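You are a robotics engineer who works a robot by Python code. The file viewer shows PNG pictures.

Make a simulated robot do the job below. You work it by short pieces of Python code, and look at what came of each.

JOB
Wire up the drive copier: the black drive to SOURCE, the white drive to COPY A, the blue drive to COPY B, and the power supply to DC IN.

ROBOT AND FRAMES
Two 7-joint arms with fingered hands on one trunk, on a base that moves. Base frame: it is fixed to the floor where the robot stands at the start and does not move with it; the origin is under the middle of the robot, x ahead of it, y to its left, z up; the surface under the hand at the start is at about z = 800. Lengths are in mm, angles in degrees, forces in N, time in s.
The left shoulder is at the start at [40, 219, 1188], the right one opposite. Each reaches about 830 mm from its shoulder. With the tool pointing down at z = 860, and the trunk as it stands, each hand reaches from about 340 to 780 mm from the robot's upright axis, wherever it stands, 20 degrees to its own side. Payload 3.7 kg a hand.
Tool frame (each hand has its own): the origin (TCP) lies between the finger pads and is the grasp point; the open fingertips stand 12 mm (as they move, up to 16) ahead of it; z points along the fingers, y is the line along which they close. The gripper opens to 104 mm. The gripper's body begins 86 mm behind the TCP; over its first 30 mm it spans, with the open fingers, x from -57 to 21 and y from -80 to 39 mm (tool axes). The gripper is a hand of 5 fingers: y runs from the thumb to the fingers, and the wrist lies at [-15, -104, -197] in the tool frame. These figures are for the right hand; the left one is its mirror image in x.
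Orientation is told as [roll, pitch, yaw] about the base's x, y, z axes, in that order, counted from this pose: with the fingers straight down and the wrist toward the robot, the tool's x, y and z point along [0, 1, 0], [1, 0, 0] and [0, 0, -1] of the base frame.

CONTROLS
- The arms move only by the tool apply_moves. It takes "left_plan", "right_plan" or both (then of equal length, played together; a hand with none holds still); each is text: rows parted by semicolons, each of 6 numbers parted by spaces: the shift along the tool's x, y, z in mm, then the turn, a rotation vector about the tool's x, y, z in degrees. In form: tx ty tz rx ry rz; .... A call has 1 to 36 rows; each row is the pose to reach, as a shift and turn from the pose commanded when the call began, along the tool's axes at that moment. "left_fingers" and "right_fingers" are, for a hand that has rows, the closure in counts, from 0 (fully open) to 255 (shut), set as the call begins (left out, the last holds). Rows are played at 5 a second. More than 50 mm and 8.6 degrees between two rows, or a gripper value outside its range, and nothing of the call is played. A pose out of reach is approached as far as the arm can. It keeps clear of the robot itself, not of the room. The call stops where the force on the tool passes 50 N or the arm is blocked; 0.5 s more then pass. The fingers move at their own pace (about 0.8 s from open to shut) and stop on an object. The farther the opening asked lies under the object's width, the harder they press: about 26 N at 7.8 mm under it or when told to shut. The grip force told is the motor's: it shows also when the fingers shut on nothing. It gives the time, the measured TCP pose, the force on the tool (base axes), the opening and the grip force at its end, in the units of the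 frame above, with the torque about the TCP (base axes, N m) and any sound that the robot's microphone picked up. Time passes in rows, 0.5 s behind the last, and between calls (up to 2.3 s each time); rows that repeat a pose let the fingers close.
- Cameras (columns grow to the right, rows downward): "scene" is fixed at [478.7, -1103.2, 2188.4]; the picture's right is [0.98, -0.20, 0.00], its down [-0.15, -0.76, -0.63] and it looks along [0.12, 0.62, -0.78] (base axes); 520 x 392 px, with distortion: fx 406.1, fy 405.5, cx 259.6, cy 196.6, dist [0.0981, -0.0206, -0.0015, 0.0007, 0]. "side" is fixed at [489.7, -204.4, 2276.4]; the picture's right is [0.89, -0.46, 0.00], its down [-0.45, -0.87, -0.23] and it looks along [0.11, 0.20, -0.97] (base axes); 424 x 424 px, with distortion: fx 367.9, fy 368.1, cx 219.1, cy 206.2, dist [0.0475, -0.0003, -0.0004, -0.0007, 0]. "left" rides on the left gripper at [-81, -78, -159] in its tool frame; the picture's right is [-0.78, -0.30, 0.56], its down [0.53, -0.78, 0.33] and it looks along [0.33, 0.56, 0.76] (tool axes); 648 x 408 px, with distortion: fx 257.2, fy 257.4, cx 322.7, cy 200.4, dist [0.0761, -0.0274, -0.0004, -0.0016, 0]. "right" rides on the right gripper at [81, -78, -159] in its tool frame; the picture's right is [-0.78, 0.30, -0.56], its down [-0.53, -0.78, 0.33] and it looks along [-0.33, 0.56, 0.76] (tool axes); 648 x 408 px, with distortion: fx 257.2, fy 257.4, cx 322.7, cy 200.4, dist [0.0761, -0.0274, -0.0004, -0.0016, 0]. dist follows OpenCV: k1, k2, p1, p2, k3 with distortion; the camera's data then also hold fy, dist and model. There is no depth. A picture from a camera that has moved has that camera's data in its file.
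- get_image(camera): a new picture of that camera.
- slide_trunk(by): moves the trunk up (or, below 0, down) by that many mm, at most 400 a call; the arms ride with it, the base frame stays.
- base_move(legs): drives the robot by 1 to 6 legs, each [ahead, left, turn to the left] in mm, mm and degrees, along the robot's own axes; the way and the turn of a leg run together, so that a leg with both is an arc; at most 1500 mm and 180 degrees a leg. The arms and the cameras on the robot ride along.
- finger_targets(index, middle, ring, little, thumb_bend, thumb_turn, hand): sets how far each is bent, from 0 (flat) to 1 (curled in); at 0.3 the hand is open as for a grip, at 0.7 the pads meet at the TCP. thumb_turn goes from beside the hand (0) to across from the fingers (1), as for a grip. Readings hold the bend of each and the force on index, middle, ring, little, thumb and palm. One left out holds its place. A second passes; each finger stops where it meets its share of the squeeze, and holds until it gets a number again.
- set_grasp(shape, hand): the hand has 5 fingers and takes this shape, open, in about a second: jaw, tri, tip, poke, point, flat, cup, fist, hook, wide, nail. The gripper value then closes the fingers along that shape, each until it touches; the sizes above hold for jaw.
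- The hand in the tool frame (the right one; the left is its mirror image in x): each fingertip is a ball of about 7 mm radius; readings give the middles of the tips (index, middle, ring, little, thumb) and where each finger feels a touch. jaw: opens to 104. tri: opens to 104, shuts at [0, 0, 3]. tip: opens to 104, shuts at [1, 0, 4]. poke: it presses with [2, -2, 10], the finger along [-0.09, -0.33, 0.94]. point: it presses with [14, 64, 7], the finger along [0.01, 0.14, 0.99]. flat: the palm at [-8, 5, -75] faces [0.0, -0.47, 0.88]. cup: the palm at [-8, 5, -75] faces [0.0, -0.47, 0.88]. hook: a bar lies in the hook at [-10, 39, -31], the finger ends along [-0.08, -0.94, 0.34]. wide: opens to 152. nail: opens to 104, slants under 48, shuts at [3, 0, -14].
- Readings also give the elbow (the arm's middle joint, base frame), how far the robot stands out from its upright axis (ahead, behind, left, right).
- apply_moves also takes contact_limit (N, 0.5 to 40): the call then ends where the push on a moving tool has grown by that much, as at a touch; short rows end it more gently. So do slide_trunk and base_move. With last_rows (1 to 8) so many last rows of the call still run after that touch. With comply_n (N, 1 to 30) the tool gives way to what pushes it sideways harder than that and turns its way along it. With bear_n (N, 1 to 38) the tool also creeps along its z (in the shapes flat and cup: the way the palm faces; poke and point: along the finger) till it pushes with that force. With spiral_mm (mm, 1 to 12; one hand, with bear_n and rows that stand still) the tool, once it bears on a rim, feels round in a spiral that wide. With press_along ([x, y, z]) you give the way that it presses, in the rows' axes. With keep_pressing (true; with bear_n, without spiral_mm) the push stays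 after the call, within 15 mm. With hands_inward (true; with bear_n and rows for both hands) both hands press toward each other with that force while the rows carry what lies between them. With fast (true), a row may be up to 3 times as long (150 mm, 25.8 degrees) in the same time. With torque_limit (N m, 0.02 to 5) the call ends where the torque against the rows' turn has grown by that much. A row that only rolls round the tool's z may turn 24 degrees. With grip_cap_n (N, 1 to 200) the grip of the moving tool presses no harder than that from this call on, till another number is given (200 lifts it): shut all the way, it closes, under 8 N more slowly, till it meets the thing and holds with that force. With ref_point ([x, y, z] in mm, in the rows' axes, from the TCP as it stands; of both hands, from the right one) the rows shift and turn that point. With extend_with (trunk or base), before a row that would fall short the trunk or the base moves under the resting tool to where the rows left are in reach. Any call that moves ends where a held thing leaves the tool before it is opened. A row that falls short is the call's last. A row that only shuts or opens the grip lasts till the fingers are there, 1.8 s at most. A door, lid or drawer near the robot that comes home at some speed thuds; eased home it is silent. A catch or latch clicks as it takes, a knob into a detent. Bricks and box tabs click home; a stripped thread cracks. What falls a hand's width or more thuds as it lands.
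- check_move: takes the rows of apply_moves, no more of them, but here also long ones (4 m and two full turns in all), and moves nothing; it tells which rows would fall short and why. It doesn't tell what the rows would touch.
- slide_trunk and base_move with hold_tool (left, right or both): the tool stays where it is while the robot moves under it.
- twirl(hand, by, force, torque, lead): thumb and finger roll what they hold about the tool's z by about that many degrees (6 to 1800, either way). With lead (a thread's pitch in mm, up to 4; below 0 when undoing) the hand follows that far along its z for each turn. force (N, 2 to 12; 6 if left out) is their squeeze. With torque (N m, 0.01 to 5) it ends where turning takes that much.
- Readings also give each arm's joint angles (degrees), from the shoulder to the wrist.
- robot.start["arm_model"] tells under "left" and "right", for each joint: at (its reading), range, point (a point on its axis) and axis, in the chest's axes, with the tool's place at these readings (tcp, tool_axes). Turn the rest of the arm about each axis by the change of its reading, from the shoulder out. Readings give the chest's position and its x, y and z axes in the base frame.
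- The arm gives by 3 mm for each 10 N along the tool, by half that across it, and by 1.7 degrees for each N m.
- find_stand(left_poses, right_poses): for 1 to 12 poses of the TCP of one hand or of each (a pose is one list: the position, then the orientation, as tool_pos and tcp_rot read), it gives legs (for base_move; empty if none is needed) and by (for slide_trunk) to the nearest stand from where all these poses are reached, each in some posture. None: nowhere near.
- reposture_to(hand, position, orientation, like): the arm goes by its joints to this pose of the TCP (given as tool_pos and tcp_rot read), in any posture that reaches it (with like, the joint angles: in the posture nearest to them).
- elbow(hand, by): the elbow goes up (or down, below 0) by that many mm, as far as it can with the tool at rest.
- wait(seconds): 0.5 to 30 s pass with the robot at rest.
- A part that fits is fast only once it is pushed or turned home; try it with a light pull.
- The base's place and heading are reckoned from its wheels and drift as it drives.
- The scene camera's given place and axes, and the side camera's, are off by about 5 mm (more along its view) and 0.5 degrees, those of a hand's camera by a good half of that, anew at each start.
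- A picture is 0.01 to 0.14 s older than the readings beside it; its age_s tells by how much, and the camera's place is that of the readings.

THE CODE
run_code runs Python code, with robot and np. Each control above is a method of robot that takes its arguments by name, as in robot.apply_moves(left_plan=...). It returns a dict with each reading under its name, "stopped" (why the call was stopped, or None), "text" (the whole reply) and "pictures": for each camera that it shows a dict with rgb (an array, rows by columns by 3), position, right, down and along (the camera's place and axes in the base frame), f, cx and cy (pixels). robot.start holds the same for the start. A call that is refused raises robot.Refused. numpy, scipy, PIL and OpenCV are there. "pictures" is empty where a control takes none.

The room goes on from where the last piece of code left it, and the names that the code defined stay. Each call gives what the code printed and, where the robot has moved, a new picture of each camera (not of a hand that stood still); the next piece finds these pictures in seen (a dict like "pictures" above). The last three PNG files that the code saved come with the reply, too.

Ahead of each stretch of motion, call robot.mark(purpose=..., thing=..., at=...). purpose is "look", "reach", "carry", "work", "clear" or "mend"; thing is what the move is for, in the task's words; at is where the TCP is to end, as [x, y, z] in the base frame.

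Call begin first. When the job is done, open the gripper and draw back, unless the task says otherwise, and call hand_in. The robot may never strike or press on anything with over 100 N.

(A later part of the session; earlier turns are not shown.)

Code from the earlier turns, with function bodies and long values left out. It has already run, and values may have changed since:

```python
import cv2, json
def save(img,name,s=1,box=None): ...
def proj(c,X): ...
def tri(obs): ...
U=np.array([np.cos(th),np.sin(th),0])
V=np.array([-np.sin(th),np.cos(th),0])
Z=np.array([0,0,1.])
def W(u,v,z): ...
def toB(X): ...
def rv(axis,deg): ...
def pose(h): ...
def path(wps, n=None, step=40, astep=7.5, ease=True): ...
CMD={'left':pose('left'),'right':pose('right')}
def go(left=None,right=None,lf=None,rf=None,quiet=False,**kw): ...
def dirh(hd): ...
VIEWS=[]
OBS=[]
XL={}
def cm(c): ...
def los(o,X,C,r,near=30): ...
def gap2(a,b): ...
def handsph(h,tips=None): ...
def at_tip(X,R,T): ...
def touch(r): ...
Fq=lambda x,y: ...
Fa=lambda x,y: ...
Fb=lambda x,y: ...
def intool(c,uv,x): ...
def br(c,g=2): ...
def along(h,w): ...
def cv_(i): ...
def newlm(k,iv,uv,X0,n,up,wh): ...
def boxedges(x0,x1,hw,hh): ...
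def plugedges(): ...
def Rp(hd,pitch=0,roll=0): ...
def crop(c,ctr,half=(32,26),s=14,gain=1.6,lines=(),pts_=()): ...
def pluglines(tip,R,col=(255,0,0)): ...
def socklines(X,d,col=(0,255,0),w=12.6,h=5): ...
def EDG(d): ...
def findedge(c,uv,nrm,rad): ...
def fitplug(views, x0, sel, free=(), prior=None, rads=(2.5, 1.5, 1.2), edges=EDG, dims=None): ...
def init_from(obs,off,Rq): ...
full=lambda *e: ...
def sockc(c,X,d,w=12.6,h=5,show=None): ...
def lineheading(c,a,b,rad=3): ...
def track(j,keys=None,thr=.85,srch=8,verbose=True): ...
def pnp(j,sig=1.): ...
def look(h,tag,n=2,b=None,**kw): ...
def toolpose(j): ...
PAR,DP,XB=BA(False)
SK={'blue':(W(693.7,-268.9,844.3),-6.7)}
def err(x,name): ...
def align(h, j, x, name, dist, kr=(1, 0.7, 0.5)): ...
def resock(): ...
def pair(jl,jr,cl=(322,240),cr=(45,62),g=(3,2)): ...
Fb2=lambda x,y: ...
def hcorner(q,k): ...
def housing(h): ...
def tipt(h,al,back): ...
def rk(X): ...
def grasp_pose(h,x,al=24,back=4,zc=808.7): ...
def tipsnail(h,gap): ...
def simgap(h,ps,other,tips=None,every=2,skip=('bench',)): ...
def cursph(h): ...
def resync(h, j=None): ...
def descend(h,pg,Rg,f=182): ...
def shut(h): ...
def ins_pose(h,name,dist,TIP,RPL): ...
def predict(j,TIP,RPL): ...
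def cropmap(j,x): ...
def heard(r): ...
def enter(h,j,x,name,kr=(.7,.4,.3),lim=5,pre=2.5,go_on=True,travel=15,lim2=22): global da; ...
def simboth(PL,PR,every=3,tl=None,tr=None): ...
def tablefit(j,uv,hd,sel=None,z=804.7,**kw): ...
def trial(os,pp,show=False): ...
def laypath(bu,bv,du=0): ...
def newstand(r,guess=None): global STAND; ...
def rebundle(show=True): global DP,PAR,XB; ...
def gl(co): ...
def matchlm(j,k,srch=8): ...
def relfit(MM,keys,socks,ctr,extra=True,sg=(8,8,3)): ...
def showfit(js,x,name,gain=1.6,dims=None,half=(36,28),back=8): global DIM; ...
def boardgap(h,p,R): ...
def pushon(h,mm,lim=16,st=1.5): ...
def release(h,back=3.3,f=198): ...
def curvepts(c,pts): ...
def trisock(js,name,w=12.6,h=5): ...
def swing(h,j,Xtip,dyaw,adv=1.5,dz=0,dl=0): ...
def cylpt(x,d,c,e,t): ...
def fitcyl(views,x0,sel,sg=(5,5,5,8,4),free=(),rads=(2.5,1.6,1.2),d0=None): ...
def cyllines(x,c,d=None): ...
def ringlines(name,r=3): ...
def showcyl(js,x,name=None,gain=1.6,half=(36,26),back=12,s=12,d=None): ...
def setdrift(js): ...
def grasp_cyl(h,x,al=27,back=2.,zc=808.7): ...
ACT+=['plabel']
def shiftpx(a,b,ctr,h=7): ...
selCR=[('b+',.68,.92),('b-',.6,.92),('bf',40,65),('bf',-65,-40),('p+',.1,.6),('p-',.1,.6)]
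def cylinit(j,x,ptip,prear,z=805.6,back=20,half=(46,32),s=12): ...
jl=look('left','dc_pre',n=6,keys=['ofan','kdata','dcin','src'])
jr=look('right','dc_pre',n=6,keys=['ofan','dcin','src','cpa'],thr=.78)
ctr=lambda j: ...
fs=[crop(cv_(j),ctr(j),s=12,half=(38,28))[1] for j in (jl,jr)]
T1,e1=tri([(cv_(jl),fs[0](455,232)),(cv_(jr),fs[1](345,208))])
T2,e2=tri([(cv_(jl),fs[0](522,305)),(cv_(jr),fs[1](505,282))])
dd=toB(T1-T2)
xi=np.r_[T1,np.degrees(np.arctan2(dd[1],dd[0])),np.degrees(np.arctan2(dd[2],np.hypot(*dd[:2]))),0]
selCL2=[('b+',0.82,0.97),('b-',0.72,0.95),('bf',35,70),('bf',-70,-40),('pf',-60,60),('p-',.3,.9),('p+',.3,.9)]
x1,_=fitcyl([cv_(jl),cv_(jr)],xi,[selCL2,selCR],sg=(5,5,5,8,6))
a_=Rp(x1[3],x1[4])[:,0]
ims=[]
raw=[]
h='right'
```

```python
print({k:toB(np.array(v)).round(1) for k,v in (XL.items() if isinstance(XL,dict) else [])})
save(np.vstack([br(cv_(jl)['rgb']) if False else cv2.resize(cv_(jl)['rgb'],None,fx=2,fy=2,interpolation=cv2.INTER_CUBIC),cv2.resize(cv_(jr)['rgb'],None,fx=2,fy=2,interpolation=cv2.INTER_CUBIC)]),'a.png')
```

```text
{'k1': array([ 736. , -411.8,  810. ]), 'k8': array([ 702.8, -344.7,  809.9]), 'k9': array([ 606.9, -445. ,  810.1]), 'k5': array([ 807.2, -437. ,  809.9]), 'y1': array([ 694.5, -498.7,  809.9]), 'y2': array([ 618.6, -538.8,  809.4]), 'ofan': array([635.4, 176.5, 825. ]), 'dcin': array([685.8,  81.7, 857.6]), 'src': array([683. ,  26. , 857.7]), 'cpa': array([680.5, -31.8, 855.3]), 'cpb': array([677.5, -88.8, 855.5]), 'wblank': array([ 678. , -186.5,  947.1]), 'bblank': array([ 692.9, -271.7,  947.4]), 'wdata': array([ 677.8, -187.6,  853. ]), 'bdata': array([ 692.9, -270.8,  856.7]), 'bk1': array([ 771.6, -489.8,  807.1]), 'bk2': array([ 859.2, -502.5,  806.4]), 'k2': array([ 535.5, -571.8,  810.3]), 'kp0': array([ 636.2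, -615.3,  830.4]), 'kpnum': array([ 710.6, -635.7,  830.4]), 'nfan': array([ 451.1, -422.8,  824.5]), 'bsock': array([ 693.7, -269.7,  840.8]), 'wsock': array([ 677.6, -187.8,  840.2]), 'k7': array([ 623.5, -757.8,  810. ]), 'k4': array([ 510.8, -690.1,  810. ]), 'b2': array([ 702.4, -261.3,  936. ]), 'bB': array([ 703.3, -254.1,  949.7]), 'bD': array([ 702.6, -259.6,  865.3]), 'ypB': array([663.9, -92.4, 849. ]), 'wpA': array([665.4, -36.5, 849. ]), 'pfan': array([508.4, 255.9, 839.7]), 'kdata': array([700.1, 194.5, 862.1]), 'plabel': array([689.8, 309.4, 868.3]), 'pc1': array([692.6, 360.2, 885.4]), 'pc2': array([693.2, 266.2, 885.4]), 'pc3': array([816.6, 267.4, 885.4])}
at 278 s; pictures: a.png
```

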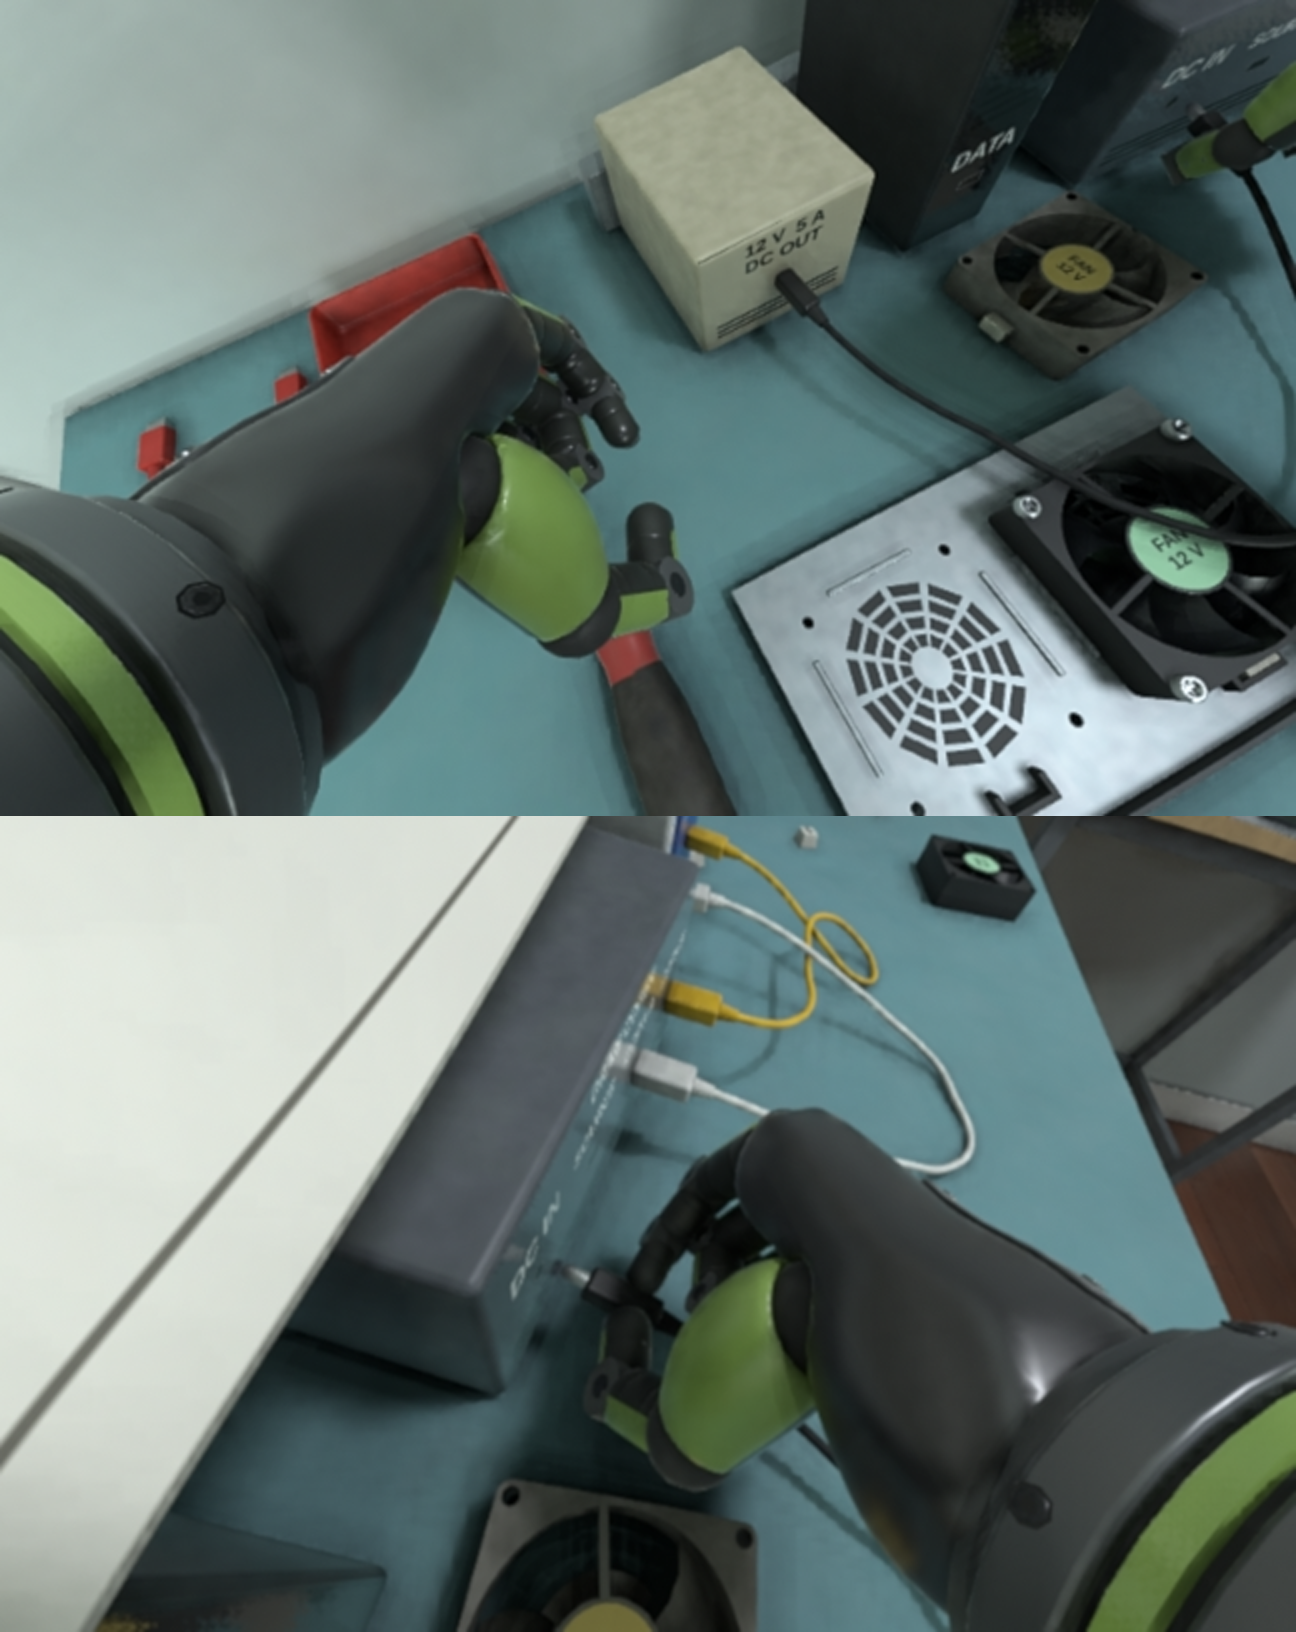

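```python
def darkc(c,uv,r=4):
    g=c['g'];x,y=int(round(uv[0])),int(round(uv[1]));w=g[y-r:y+r+1,x-r:x+r+1];m=np.clip(np.median(w)*.6+w.min()*.4-w,0,None);yy,xx=np.mgrid[-r:r+1,-r:r+1];return np.array([x+(m*xx).sum()/m.sum(),y+(m*yy).sum()/m.sum()])
for k,ul,ur in(('fh1',(535.3,97.8),(255.3,339.5)),('fh2',(598.3,137.3),(372,360.8))):
    a,b=darkc(cv_(jl),ul,3),darkc(cv_(jr),ur);X,e=tri([(cv_(jl),a),(cv_(jr),b)]);print(k,a,b,toB(X),e)
    newlm(k,jr,b,X,Z,U,(16,16))
newlm('wpl',jr,(332,126),W(665,-36,849),Z,U,(34,26));newlm('ypl',jr,(347,92),W(665,-92,849),Z,U,(34,26))
print(toB(XB['wpl']),toB(XB['ypl']),ACT)
NEAR=['fh1','fh2','wpl','ypl']
def align2(h,j,x,name,dist,pitch,ro,yaw=0):
    X,hd=SK[name];pt,Rt_=toolpose(j);tt=Rt_.T@(x[:3]-pt)
    Rw=Rp(hd+yaw,pitch,ro);dR=Rw@Rp(x[3],x[4],0).T
    p,R=CMD[h];Q=R@Rt_.T;Rn=Q@dR@Rt_
    return p+R@tt+Q@(X-dirh(hd)*dist-x[:3])-Rn@tt,Rn,Q@dirh(hd)
print(toB(CMD[h][0]),toB(pose(h)[0]))
for pi,ro in((7,12),(7,18),(8,15),(6,18)):
    pa,Ra,d_=align2(h,jr,x1,'now',2.2,pi,ro);print(pi,ro,toB(pa).round(1),[round(float(boardgap(h,pa+d_*s+Z*(s>0)*3,Ra)),1) for s in (0,6,11.3)])
pa,Ra,da=align2(h,jr,x1,'now',2.2,7,15);ps=path([CMD[h],(pa,Ra)],n=4)
print([round(float(boardgap(h,*p)),1) for p in ps]);simgap(h,ps,None,tips=tipsnail(h) if False else None,every=3)
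```

```text
fh1 [535.4  97.8] [255.8 341.2] [671.2 143.5 826. ] [0.3 0.3]
fh2 [598.  137.5] [372.9 360.2] [600.5 136.  825.4] [0.5 0.5]
[666.5 -30.3 849. ] [662.7 -85.  849. ] ['k1', 'k2', 'k5', 'k8', 'kp0', 'kpnum', 'nfan', 'ofan', 'pfan', 'kdata', 'plabel']
[646.2  74.2 832.2] [646.8  75.2 830. ]
7 12 [650.5  77.2 832.7] [11.1, 7.5, 3.0]
7 18 [650.6  78.5 832.9] [14.8, 11.2, 6.7]
8 15 [650.8  77.8 832.3] [15.9, 12.3, 7.8]
6 18 [650.3  78.5 833.3] [12.1, 8.4, 3.9]
[22.3, 19.8, 15.9, 13.1]
r 0 [647.  75. 832.] [ 31.  13. -10.  81. -21. -91. 103.] err0 ('copier', np.float64(14.1), 28) other None
r 3 [651.  78. 833.] [ 35.  14.  -4.  77.  -9. -94.  95.] err0 ('copier', np.float64(9.8), 28) other None
at 278 s; pictures: none, as the robot has not moved
```

```python
robot.mark(purpose='carry',thing='power supply plug to DC IN',at=[float(v) for v in pa])
pt,Rt_=toolpose(jr);TIPc=Rt_.T@(x1[:3]-pt);RPLc=Rt_.T@Rp(x1[3],x1[4],0)
r=go(right=ps,contact_limit=4)
ACT[:]=[k for k in ACT if k!='plabel']
jl=look('left','dcin2',3);jr=look('right','dcin2',3,keys=ACT+NEAR,thr=.8)
x0=predict(jr,TIPc,RPLc);err(x0,'now')
x2,_=fitcyl([cv_(jl),cv_(jr)],x0,[selCL2,selCR],sg=(3,3,3,3,3));err(x2,'now')
showcyl([jl,jr],x2,'now',back=8,half=(38,28))
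```

```text
t 278.9 stopped: None
  right uvz [650.5  76.7 830.8] {'tcp_rot': [19.8, 14.8, -80.0], 'contact_force': [0.2, -0.2, -0.9], 'torque': [0.02, -0.02, 0.04], 'finger_gap': 4.5, 'finger_force': 11.6, 'finger forces': [11.5, 0.0, 0.0, 0.0, 11.6, 0.0], 'joint angles': [34.4, 13.5, -3.2, 77.2, -9.3, -93.9, 94.3]}
   ["right joints allow a turn about the tool's z of: [70.0, -100.0]"]
107 dcin2 left ['ofan 0.99', 'pfan 0.85', 'kdata 0.99']
  pnp 107 [-0.35 -1.37  0.05 -0.13  0.11  0.01] {'ofan': 0.1, 'pfan': 0.04, 'kdata': 0.11}
108 dcin2 right ['fh1 0.69-', 'wpl 0.93', 'ypl 0.96']
  pnp 108 [ 0.61 -0.07 -0.89  0.09 -0.02  0.02] {'wpl': 0.14, 'ypl': 0.15}
now along -2.56 left -1.70 up -0.77  dyaw -0.3 pitch 7.4 roll 15.1
tip [683.54  77.69 843.7 ] hp [-3.8   6.23] {} sd [0.17 0.16 0.31 0.71 1.52] 
  res {'0b+': 0.88, '0b-': 0.13, '0bf': 0.28, '0pf': -0.31, '0p-': 0.87, '0p+': -0.13, '1b+': -0.05, '1b-': 0.07, '1bf': 0.07, '1p+': 0.06, '1p-': -1.31}
now along -2.63 left -1.90 up -1.06  dyaw -1.1 pitch 6.2 roll 0.0
at 279 s; pictures: scene, right, side, a.png
```

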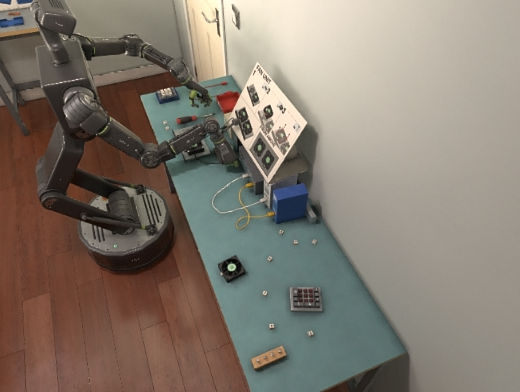

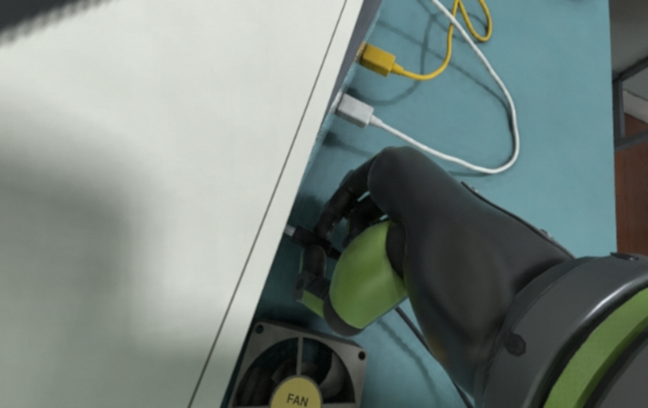

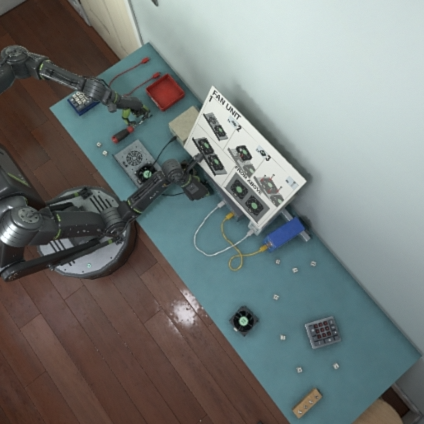

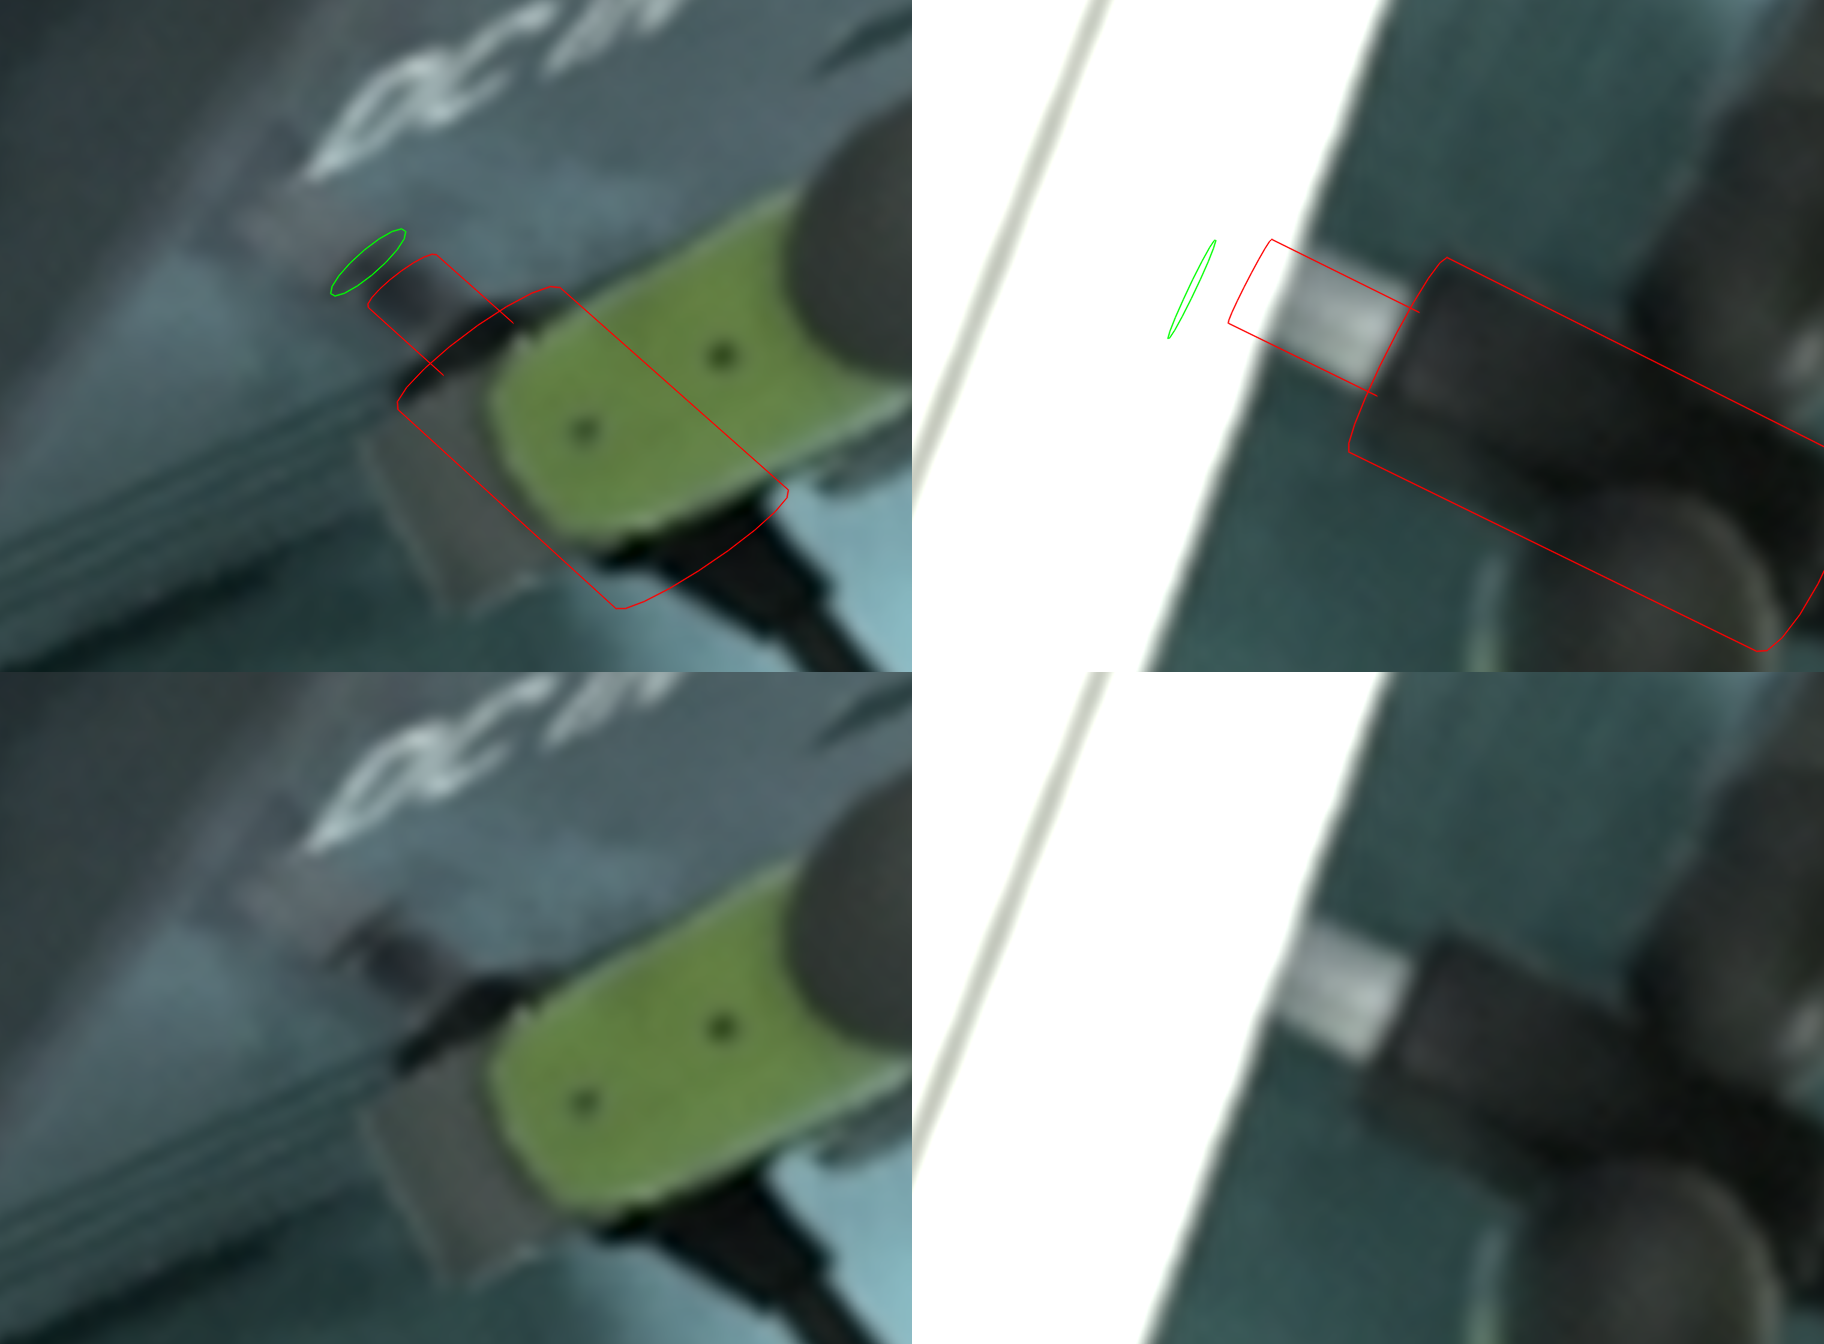

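```python
c=cv_(jr)
for k in('fh1','fh2'):
    uv=proj(c,XB[k]);u2=darkc(c,uv);u2=darkc(c,u2);print(k,uv,u2,matchlm(jr,k));OBS.append((jr,k,u2))
print('ofan',proj(c,XB['ofan']))
pnp(jr)
x0=predict(jr,TIPc,RPLc);err(x0,'now')
selCR3=[('b+',0.68,0.92),('b-',0.6,0.92),('bf',40,65),('bf',-65,-40),('p+',0.1,0.5),('p-',0.1,0.5)]
x2,_=fitcyl([cv_(jl),cv_(jr)],x0,[[('bf',35,70),('bf',-70,-40),('pf',-60,60)],selCR3],sg=(3,3,3,2,1.5));err(x2,'now')
ims=[crop(cv_(j),proj(cv_(j),XB[k]),s=14,half=(16,14),gain=2,pts_=[(XB[k],(255,0,0))])[0] for j in (106,jr) for k in('fh1','fh2')]
ims2=[crop(cv_(j),proj(cv_(j),SK['now'][0])+[3,3],s=28,half=(16,14),gain=2.4,lines=ringlines('now')+(cyllines(x2,cv_(j),None) if j==jl else []))[0] for j in (105,jl)]
save(np.vstack([np.hstack(ims),np.hstack(ims2)]),'a.png')
```

```text
fh1 [259.  332.7] [260.  326.3] (0.6867964267730713, array([261.6, 329.9]))
fh2 [362.3 356.9] [361.3 355.4] (0.5951564311981201, array([363.6, 354.6]))
ofan [290.8 411.2]
  pnp 108 [ 0.45 -0.03  0.26  0.26  0.03  0.1 ] {'wpl': 0.15, 'ypl': 0.21, 'fh1': 4.81, 'fh2': 0.29}
now along -2.74 left -1.09 up 0.28  dyaw -0.2 pitch 7.3 roll 15.3
tip [683.39  78.16 843.5 ] hp [-3.3   6.51] {} sd [0.24 0.18 0.71 0.79 2.04] 
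  res {'0bf': -0.18, '0pf': -0.52, '1b+': -0.04, '1b-': 0.08, '1bf': 0.11, '1p+': 0.03, '1p-': -1.34}
now along -2.81 left -1.43 up -1.26  dyaw -0.6 pitch 6.5 roll 0.0
at 279 s; pictures: a.png
```

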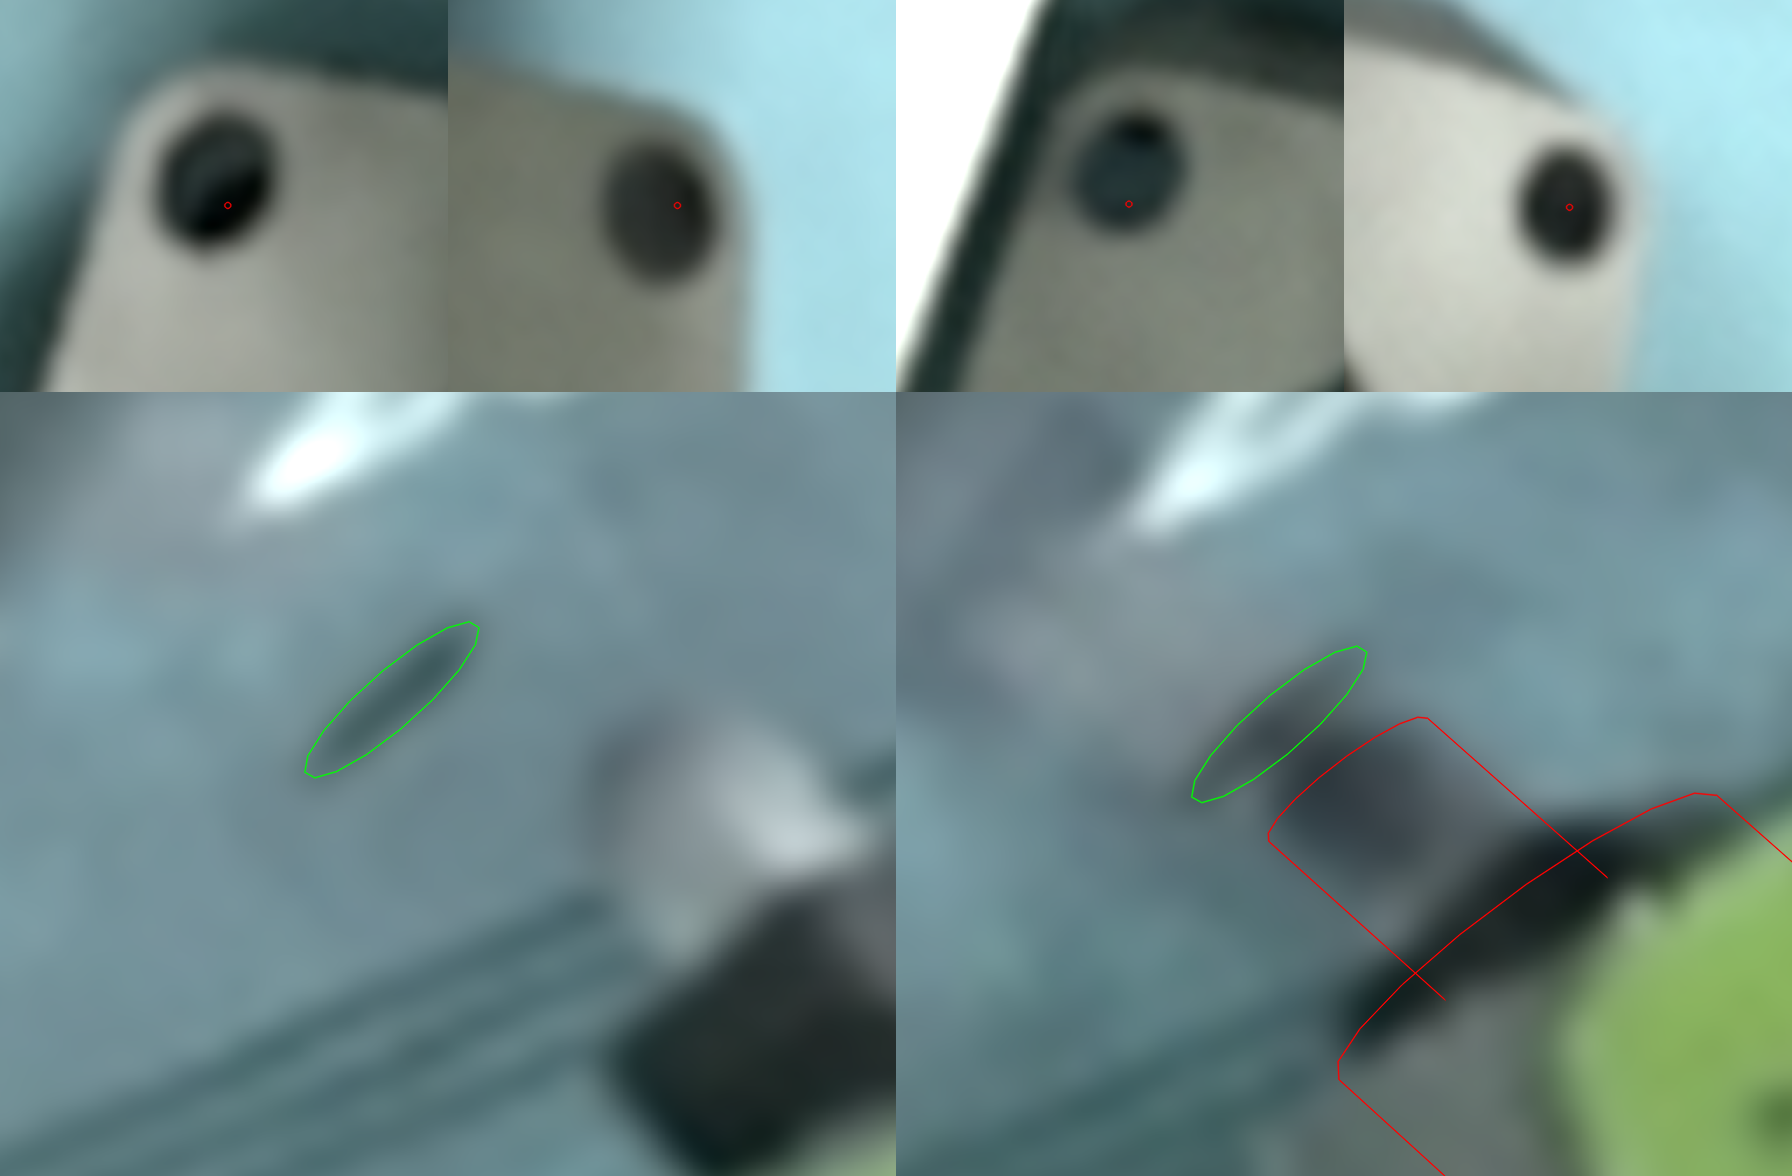

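```python
def holec(c,uv,r=7,s=8):
    uv=np.array(uv,float)
    for it in range(3):
        th=np.linspace(0,2*np.pi,32,endpoint=False);P=[]
        rr=np.arange(1,r,.125)
        for t in th:
            d=np.array([np.cos(t),np.sin(t)]);q=uv+rr[:,None]*d
            v=cv2.remap(c['g'],q[:,0].astype(np.float32)[None],q[:,1].astype(np.float32)[None],cv2.INTER_CUBIC)[0];gr=np.convolve(np.gradient(v),np.ones(5)/5,'same');P.append(q[gr.argmax()])
        (cx,cy),ax,_=cv2.fitEllipse(np.array(P,np.float32));uv=np.array([cx,cy])
    return uv,np.round(ax,1)
OBS[:]=[o for o in OBS if o[1] not in('fh1','fh2')]
for k,ul,ur,ur2 in(('fh1',(535.4,97.8),(255.3,339.5),(260,329)),('fh2',(598,137.5),(372,360.8),(361.3,355.4))):
    a,b,b2=holec(cv_(105),ul,4),holec(cv_(106),ur),holec(cv_(jr),ur2);X,e=tri([(cv_(105),a[0]),(cv_(106),b[0])]);print(k,a,b,b2,toB(X),e)
    newlm(k,106,b[0],X,Z,U,(16,16));OBS.append((jr,k,b2[0]))
pnp(jr)
x0=predict(jr,TIPc,RPLc);err(x0,'now')
x2,_=fitcyl([cv_(jl),cv_(jr)],x0,[[('bf',35,70),('bf',-70,-40),('pf',-60,60)],selCR3],sg=(3,3,3,2,1.5));err(x2,'now')
def enh(im):
    g=cv2.cvtColor(im,cv2.COLOR_RGB2GRAY).astype(np.float32);g=g-cv2.GaussianBlur(g,(0,0),90);return np.dstack([np.clip(128+g*7,0,255).astype(np.uint8)]*3)
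js=[j for j in range(len(VIEWS)) if VIEWS[j]['name'] in('left','right') and j>=88]
out=[]
for j in js:
    c=cv_(j);dv=SK['now'][0]-c['position'];uv=proj(c,SK['now'][0])
    if dv@c['along']>0 and 10<uv[0]<638 and 10<uv[1]<398: out.append((j,VIEWS[j]['tag'],VIEWS[j]['name'],toB(c['position']).round(),round(float(np.degrees(np.arcsin(dv@dirh(-2.7)/np.linalg.norm(dv)))))))
for o in out: print(o)
im=crop(cv_(106),proj(cv_(106),SK['now'][0]),s=28,half=(16,14),gain=1.6)[0];im2=crop(cv_(106),proj(cv_(106),SK['now'][0]),s=28,half=(16,14),gain=1.6,lines=ringlines('now'))[0]
save(np.hstack([enh(im),im2]),'a.png')
```

```text
fh1 (array([535.2,  97.8]), array([2.6, 5.2])) (array([254.9, 339.4]), array([ 8.1, 10.1])) (array([259.2, 329. ]), array([7.6, 9. ])) [672.  142.6 825. ] [0.2 0.2]
fh2 (array([598. , 137.5]), array([3.3, 6.2])) (array([371.7, 360.9]), array([ 8. , 10.3])) (array([361.3, 355.3]), array([7.1, 8.2])) [600.8 136.3 825.3] [0.1 0.1]
  pnp 108 [ 0.68  0.66  0.17  0.15 -0.01 -0.04] {'wpl': 0.31, 'ypl': 0.21, 'fh1': 0.06, 'fh2': 0.12}
now along -2.43 left -0.80 up 0.25  dyaw -0.4 pitch 7.4 roll 15.2
tip [683.63  78.43 843.43] hp [-3.36  6.89] {} sd [0.18 0.19 0.67 0.76 1.51] 
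  res {'0bf': -0.11, '0pf': -0.21, '1b+': -0.03, '1b-': 0.09, '1bf': 0.05, '1p+': 0.08, '1p-': -1.3}
now along -2.58 left -1.15 up -1.33  dyaw -0.6 pitch 6.9 roll 0.0
(88, 'stand6', 'left', array([ 446.,  656., 1187.]), 22)
(90, 'psu_pre', 'right', array([ 656.,  391., 1009.]), 7)
(92, 'psu_pre', 'right', array([ 657.,  392., 1010.]), 7)
(94, 'psu_2', 'right', array([ 663.,  385., 1009.]), 6)
(96, 'psu_in', 'right', array([ 666.,  387., 1007.]), 6)
(98, 'psu_in', 'right', array([ 672.,  386., 1007.]), 5)
(100, 'psu_in', 'right', array([ 687.,  385., 1010.]), 2)
(101, 'bk2_hover', 'left', array([ 546.,  427., 1081.]), 21)
(102, 'bk2_hover', 'right', array([578., 169., 978.]), 36)
(104, 'bk2_up', 'left', array([ 546.,  428., 1081.]), 21)
(105, 'dc_pre', 'left', array([ 546.,  427., 1081.]), 21)
(106, 'dc_pre', 'right', array([ 656.,  155., 1005.]), 11)
(107, 'dcin2', 'left', array([ 546.,  427., 1080.]), 21)
(108, 'dcin2', 'right', array([ 677.,  109., 1019.]), 4)
at 279 s; pictures: a.png
```

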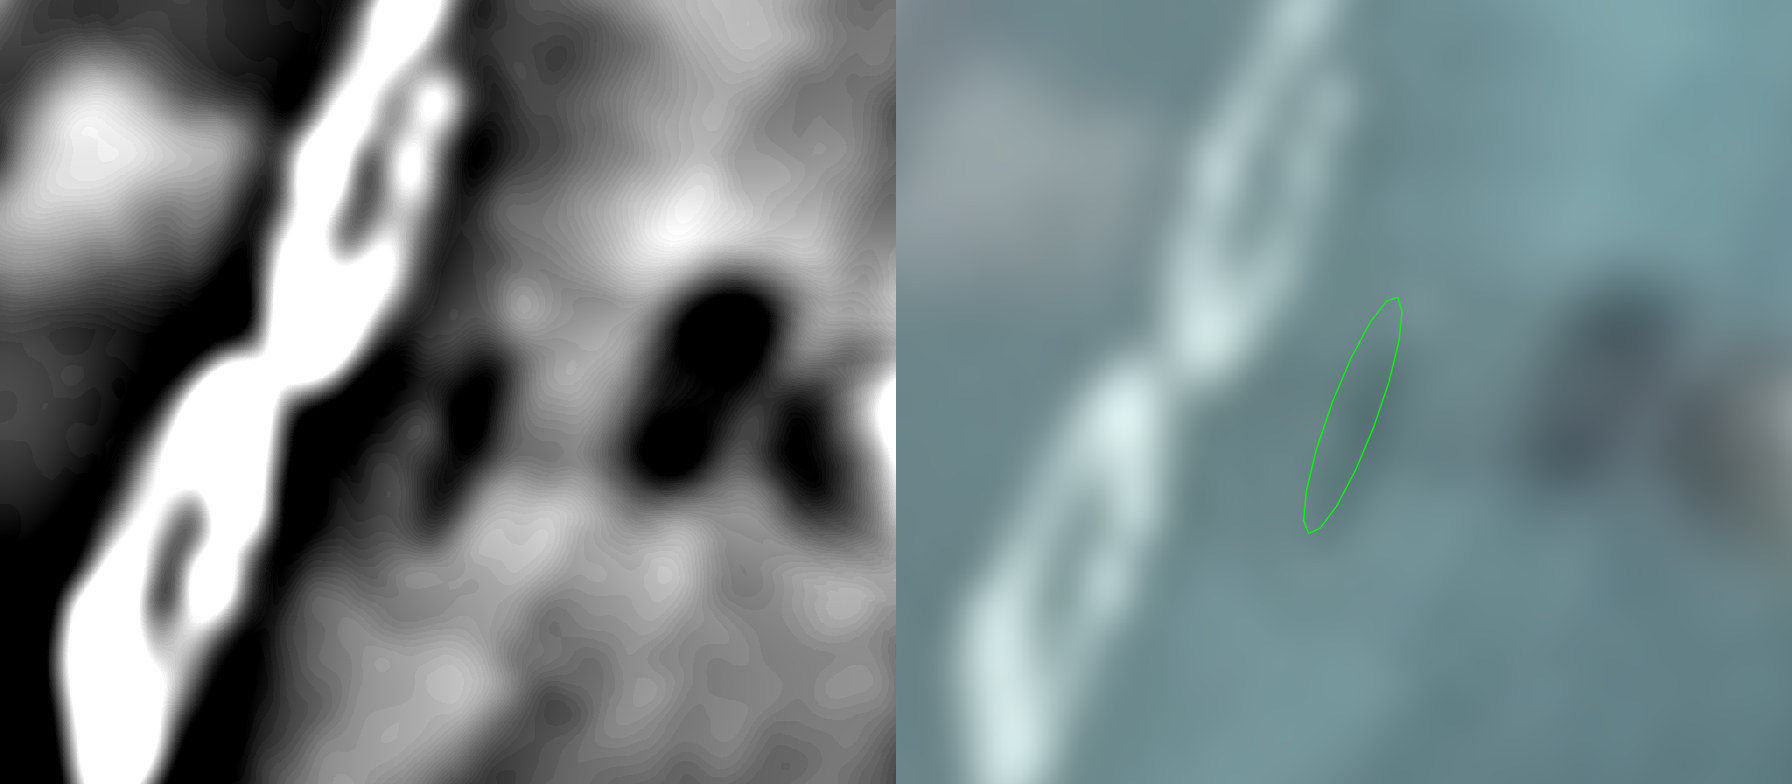

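```python
SK['now']=(SK['now'][0]+V*.3,SK['now'][1])
lft=np.cross(Z,da);p,R=CMD[h];p1=p+da*1.0+lft*1.7+Z*.8
robot.mark(purpose='carry',thing='power supply plug to DC IN',at=[float(v) for v in p1])
r=go(right=[(p1,R)],contact_limit=3)
def lookdc(tag):
    global jl,jr,x0
    jl=look('left',tag,4);jr=look('right',tag,3,keys=['wpl','ypl'],thr=.8)
    for k in('fh1','fh2'): OBS.append((jr,k,holec(cv_(jr),proj(cv_(jr),XB[k]))[0]))
    pnp(jr);x0=predict(jr,TIPc,RPLc);err(x0,'now')
lookdc('dcin3')
x3,_=fitcyl([cv_(jl),cv_(jr)],x0,[[('bf',35,70),('bf',-70,-40),('pf',-60,60)],selCR3],sg=(3,3,3,2,1.5));err(x3,'now')
c=cv_(jl);X=SK['now'][0];print([(proj(c,X+e)-proj(c,X)).round(2) for e in Rp(-2.74).T])
def showdc(x):
    c=cv_(jl);ct=proj(c,SK['now'][0])+[3,3];c2=cv_(jr);ct2=proj(c2,x[:3]-dirh(-3)*8)
    a=[crop(c,ct,s=24,half=(18,14),gain=2.4,lines=L)[0] for L in(ringlines('now')+cyllines(x,c,None),[])]
    b=[crop(c2,ct2,s=24,half=(18,14),gain=1.6,lines=L)[0] for L in(ringlines('now')+cyllines(x,c2,None)+[(SK['now'][0],SK['now'][0]-dirh(-2.74)*20,(255,255,0))],[])]
    save(np.vstack([np.hstack([a[0],b[0]]),np.hstack([a[1],b[1]])]),'a.png')
showdc(x3)
```

```text
t 279.7 stopped: None
  right uvz [651.5  79.2 830.9] {'tcp_rot': [19.8, 14.8, -80.0], 'contact_force': [0.2, -0.3, 0.5], 'torque': [0.01, -0.01, 0.02], 'finger_gap': 4.3, 'finger_force': 11.6, 'finger forces': [11.4, 0.0, 0.0, 0.0, 11.3, 0.0], 'joint angles': [34.6, 13.2, -3.4, 77.1, -9.5, -93.9, 94.5]}
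   ["right joints allow a turn about the tool's z of: [70.0, -100.0]"]
109 dcin3 left ['ofan 0.98', 'pfan 0.83-', 'kdata 0.98']
  pnp 109 [-0.53 -0.85  0.2  -0.14  0.06 -0.03] {'ofan': 0.13, 'kdata': 0.1}
110 dcin3 right ['wpl 1.00', 'ypl 0.96']
  pnp 110 [-1.55 -0.59 -3.35  0.08  0.06 -0.04] {'wpl': 0.21, 'ypl': 0.22}
  pnp 110 [-2.12  0.9  -1.59  0.16  0.06  0.03] {'wpl': 0.7, 'ypl': 0.24, 'fh1': 0.26, 'fh2': 0.21}
now along -2.30 left 1.16 up -0.64  dyaw -0.3 pitch 7.4 roll 15.0
tip [683.99  81.66 840.89] hp [-3.26 -1.3 ] {} sd [0.24 0.33 1.36 1.15 3.59] 
  res {'0bf': -0.05, '0pf': -1.17, '1b+': -0.14, '1b-': 0.23, '1bf': 0.08, '1p+': 0.68, '1p-': -0.23}
now along -2.36 left 1.80 up -3.87  dyaw -0.5 pitch -1.3 roll 0.0
[array([-0.8, -0.5]), array([-0.8,  0.4]), array([ 0.7, -0.9])]
at 280 s; pictures: scene, side, a.png
```

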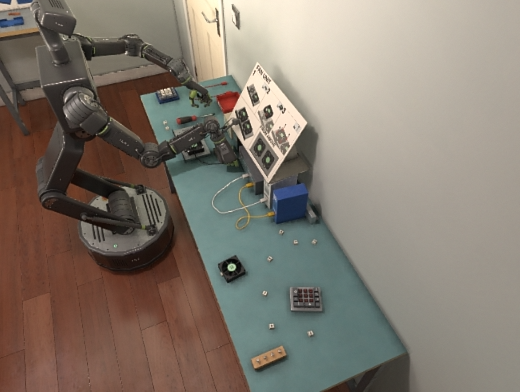

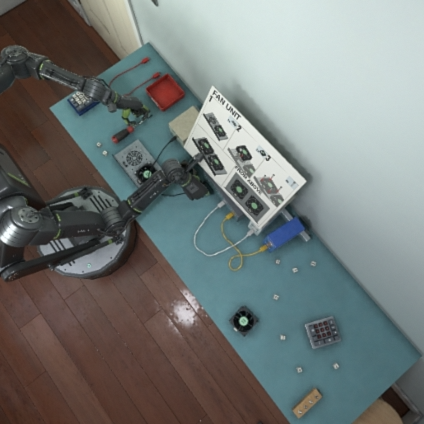

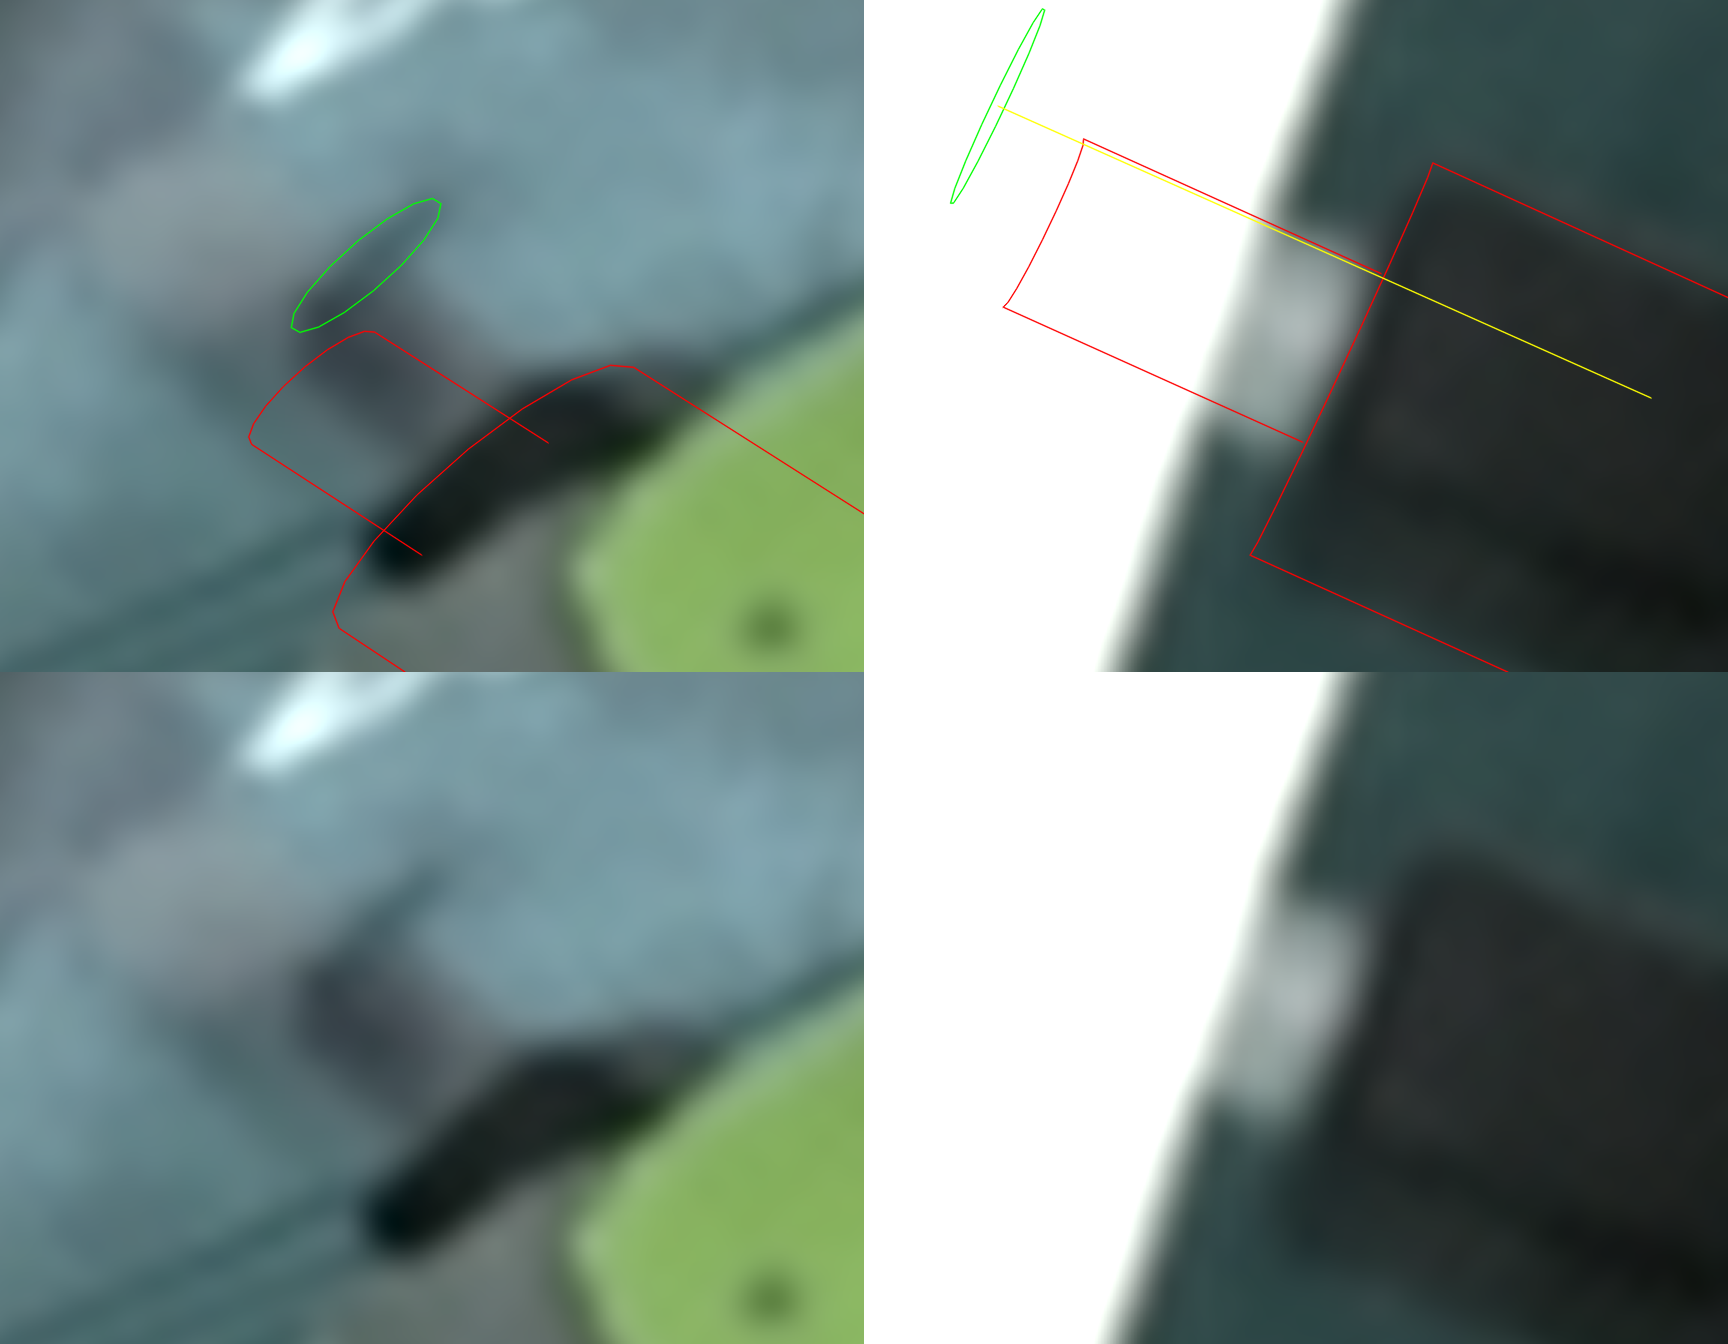

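```python
c0,c1=cv_(108),cv_(110);xx=predict(108,TIPc,RPLc);xy=predict(110,TIPc,RPLc)
a_=Rp(xx[3],xx[4])[:,0]
for s_ in (10,16,34): print('plug in right cam',s_,proj(c0,xx[:3]-a_*s_),proj(c1,xy[:3]-a_*s_),shiftpx(c0,c1,proj(c0,xx[:3]-a_*s_),6))
for k in ('fh1','fh2','wpl','ypl'): print(k,shiftpx(c0,c1,proj(c0,XB[k]),8),(proj(c1,XB[k])-proj(c0,XB[k])).round(2))
l0,l1=cv_(107),cv_(109);ct=proj(l0,SK['now'][0])
for nm,o in(('dot1',(18,14)),('dot2',(29,8)),('DC',(2,-14)),('tail',(35,27))): print(nm,shiftpx(l0,l1,ct+o,5))
ct2=proj(c0,xx[:3]-a_*16)
save(np.vstack([np.hstack([crop(c,ct2,s=14,half=(32,22),gain=2.5,lines=cyllines(x,c,None))[0] for c,x in((c0,xx),(c1,xy))]),np.hstack([crop(c,ct+[12,8],s=14,half=(32,26),gain=2.2,lines=cyllines(x,c,None)+ringlines('now'))[0] for c,x in((l0,xx),(l1,xy))])]),'a.png')
```

```text
plug in right cam 10 [294.8 233.5] [294.8 233.5] (np.float64(0.2), np.float64(2.4), 0.91)
plug in right cam 16 [302.6 237.3] [302.6 237.3] (np.float64(0.4), np.float64(1.6), 0.93)
plug in right cam 34 [325.7 248.4] [325.6 248.4] (np.float64(0.8), np.float64(0.0), 0.94)
fh1 (np.float64(6.0), np.float64(1.6), 0.42) [ 1.6 -3.2]
fh2 (np.float64(1.6), np.float64(-3.0), 0.99) [ 1.6 -3. ]
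wpl (np.float64(2.0), np.float64(-2.0), 0.99) [ 1.4 -2.6]
ypl (np.float64(2.0), np.float64(-2.0), 1.0) [ 1.3 -2.3]
dot1 (np.float64(-1.6), np.float64(1.2), 0.88)
dot2 (np.float64(-1.6), np.float64(1.2), 0.97)
DC (np.float64(0.0), np.float64(0.0), 1.0)
tail (np.float64(-1.6), np.float64(0.8), 0.98)
at 280 s; pictures: a.png
```

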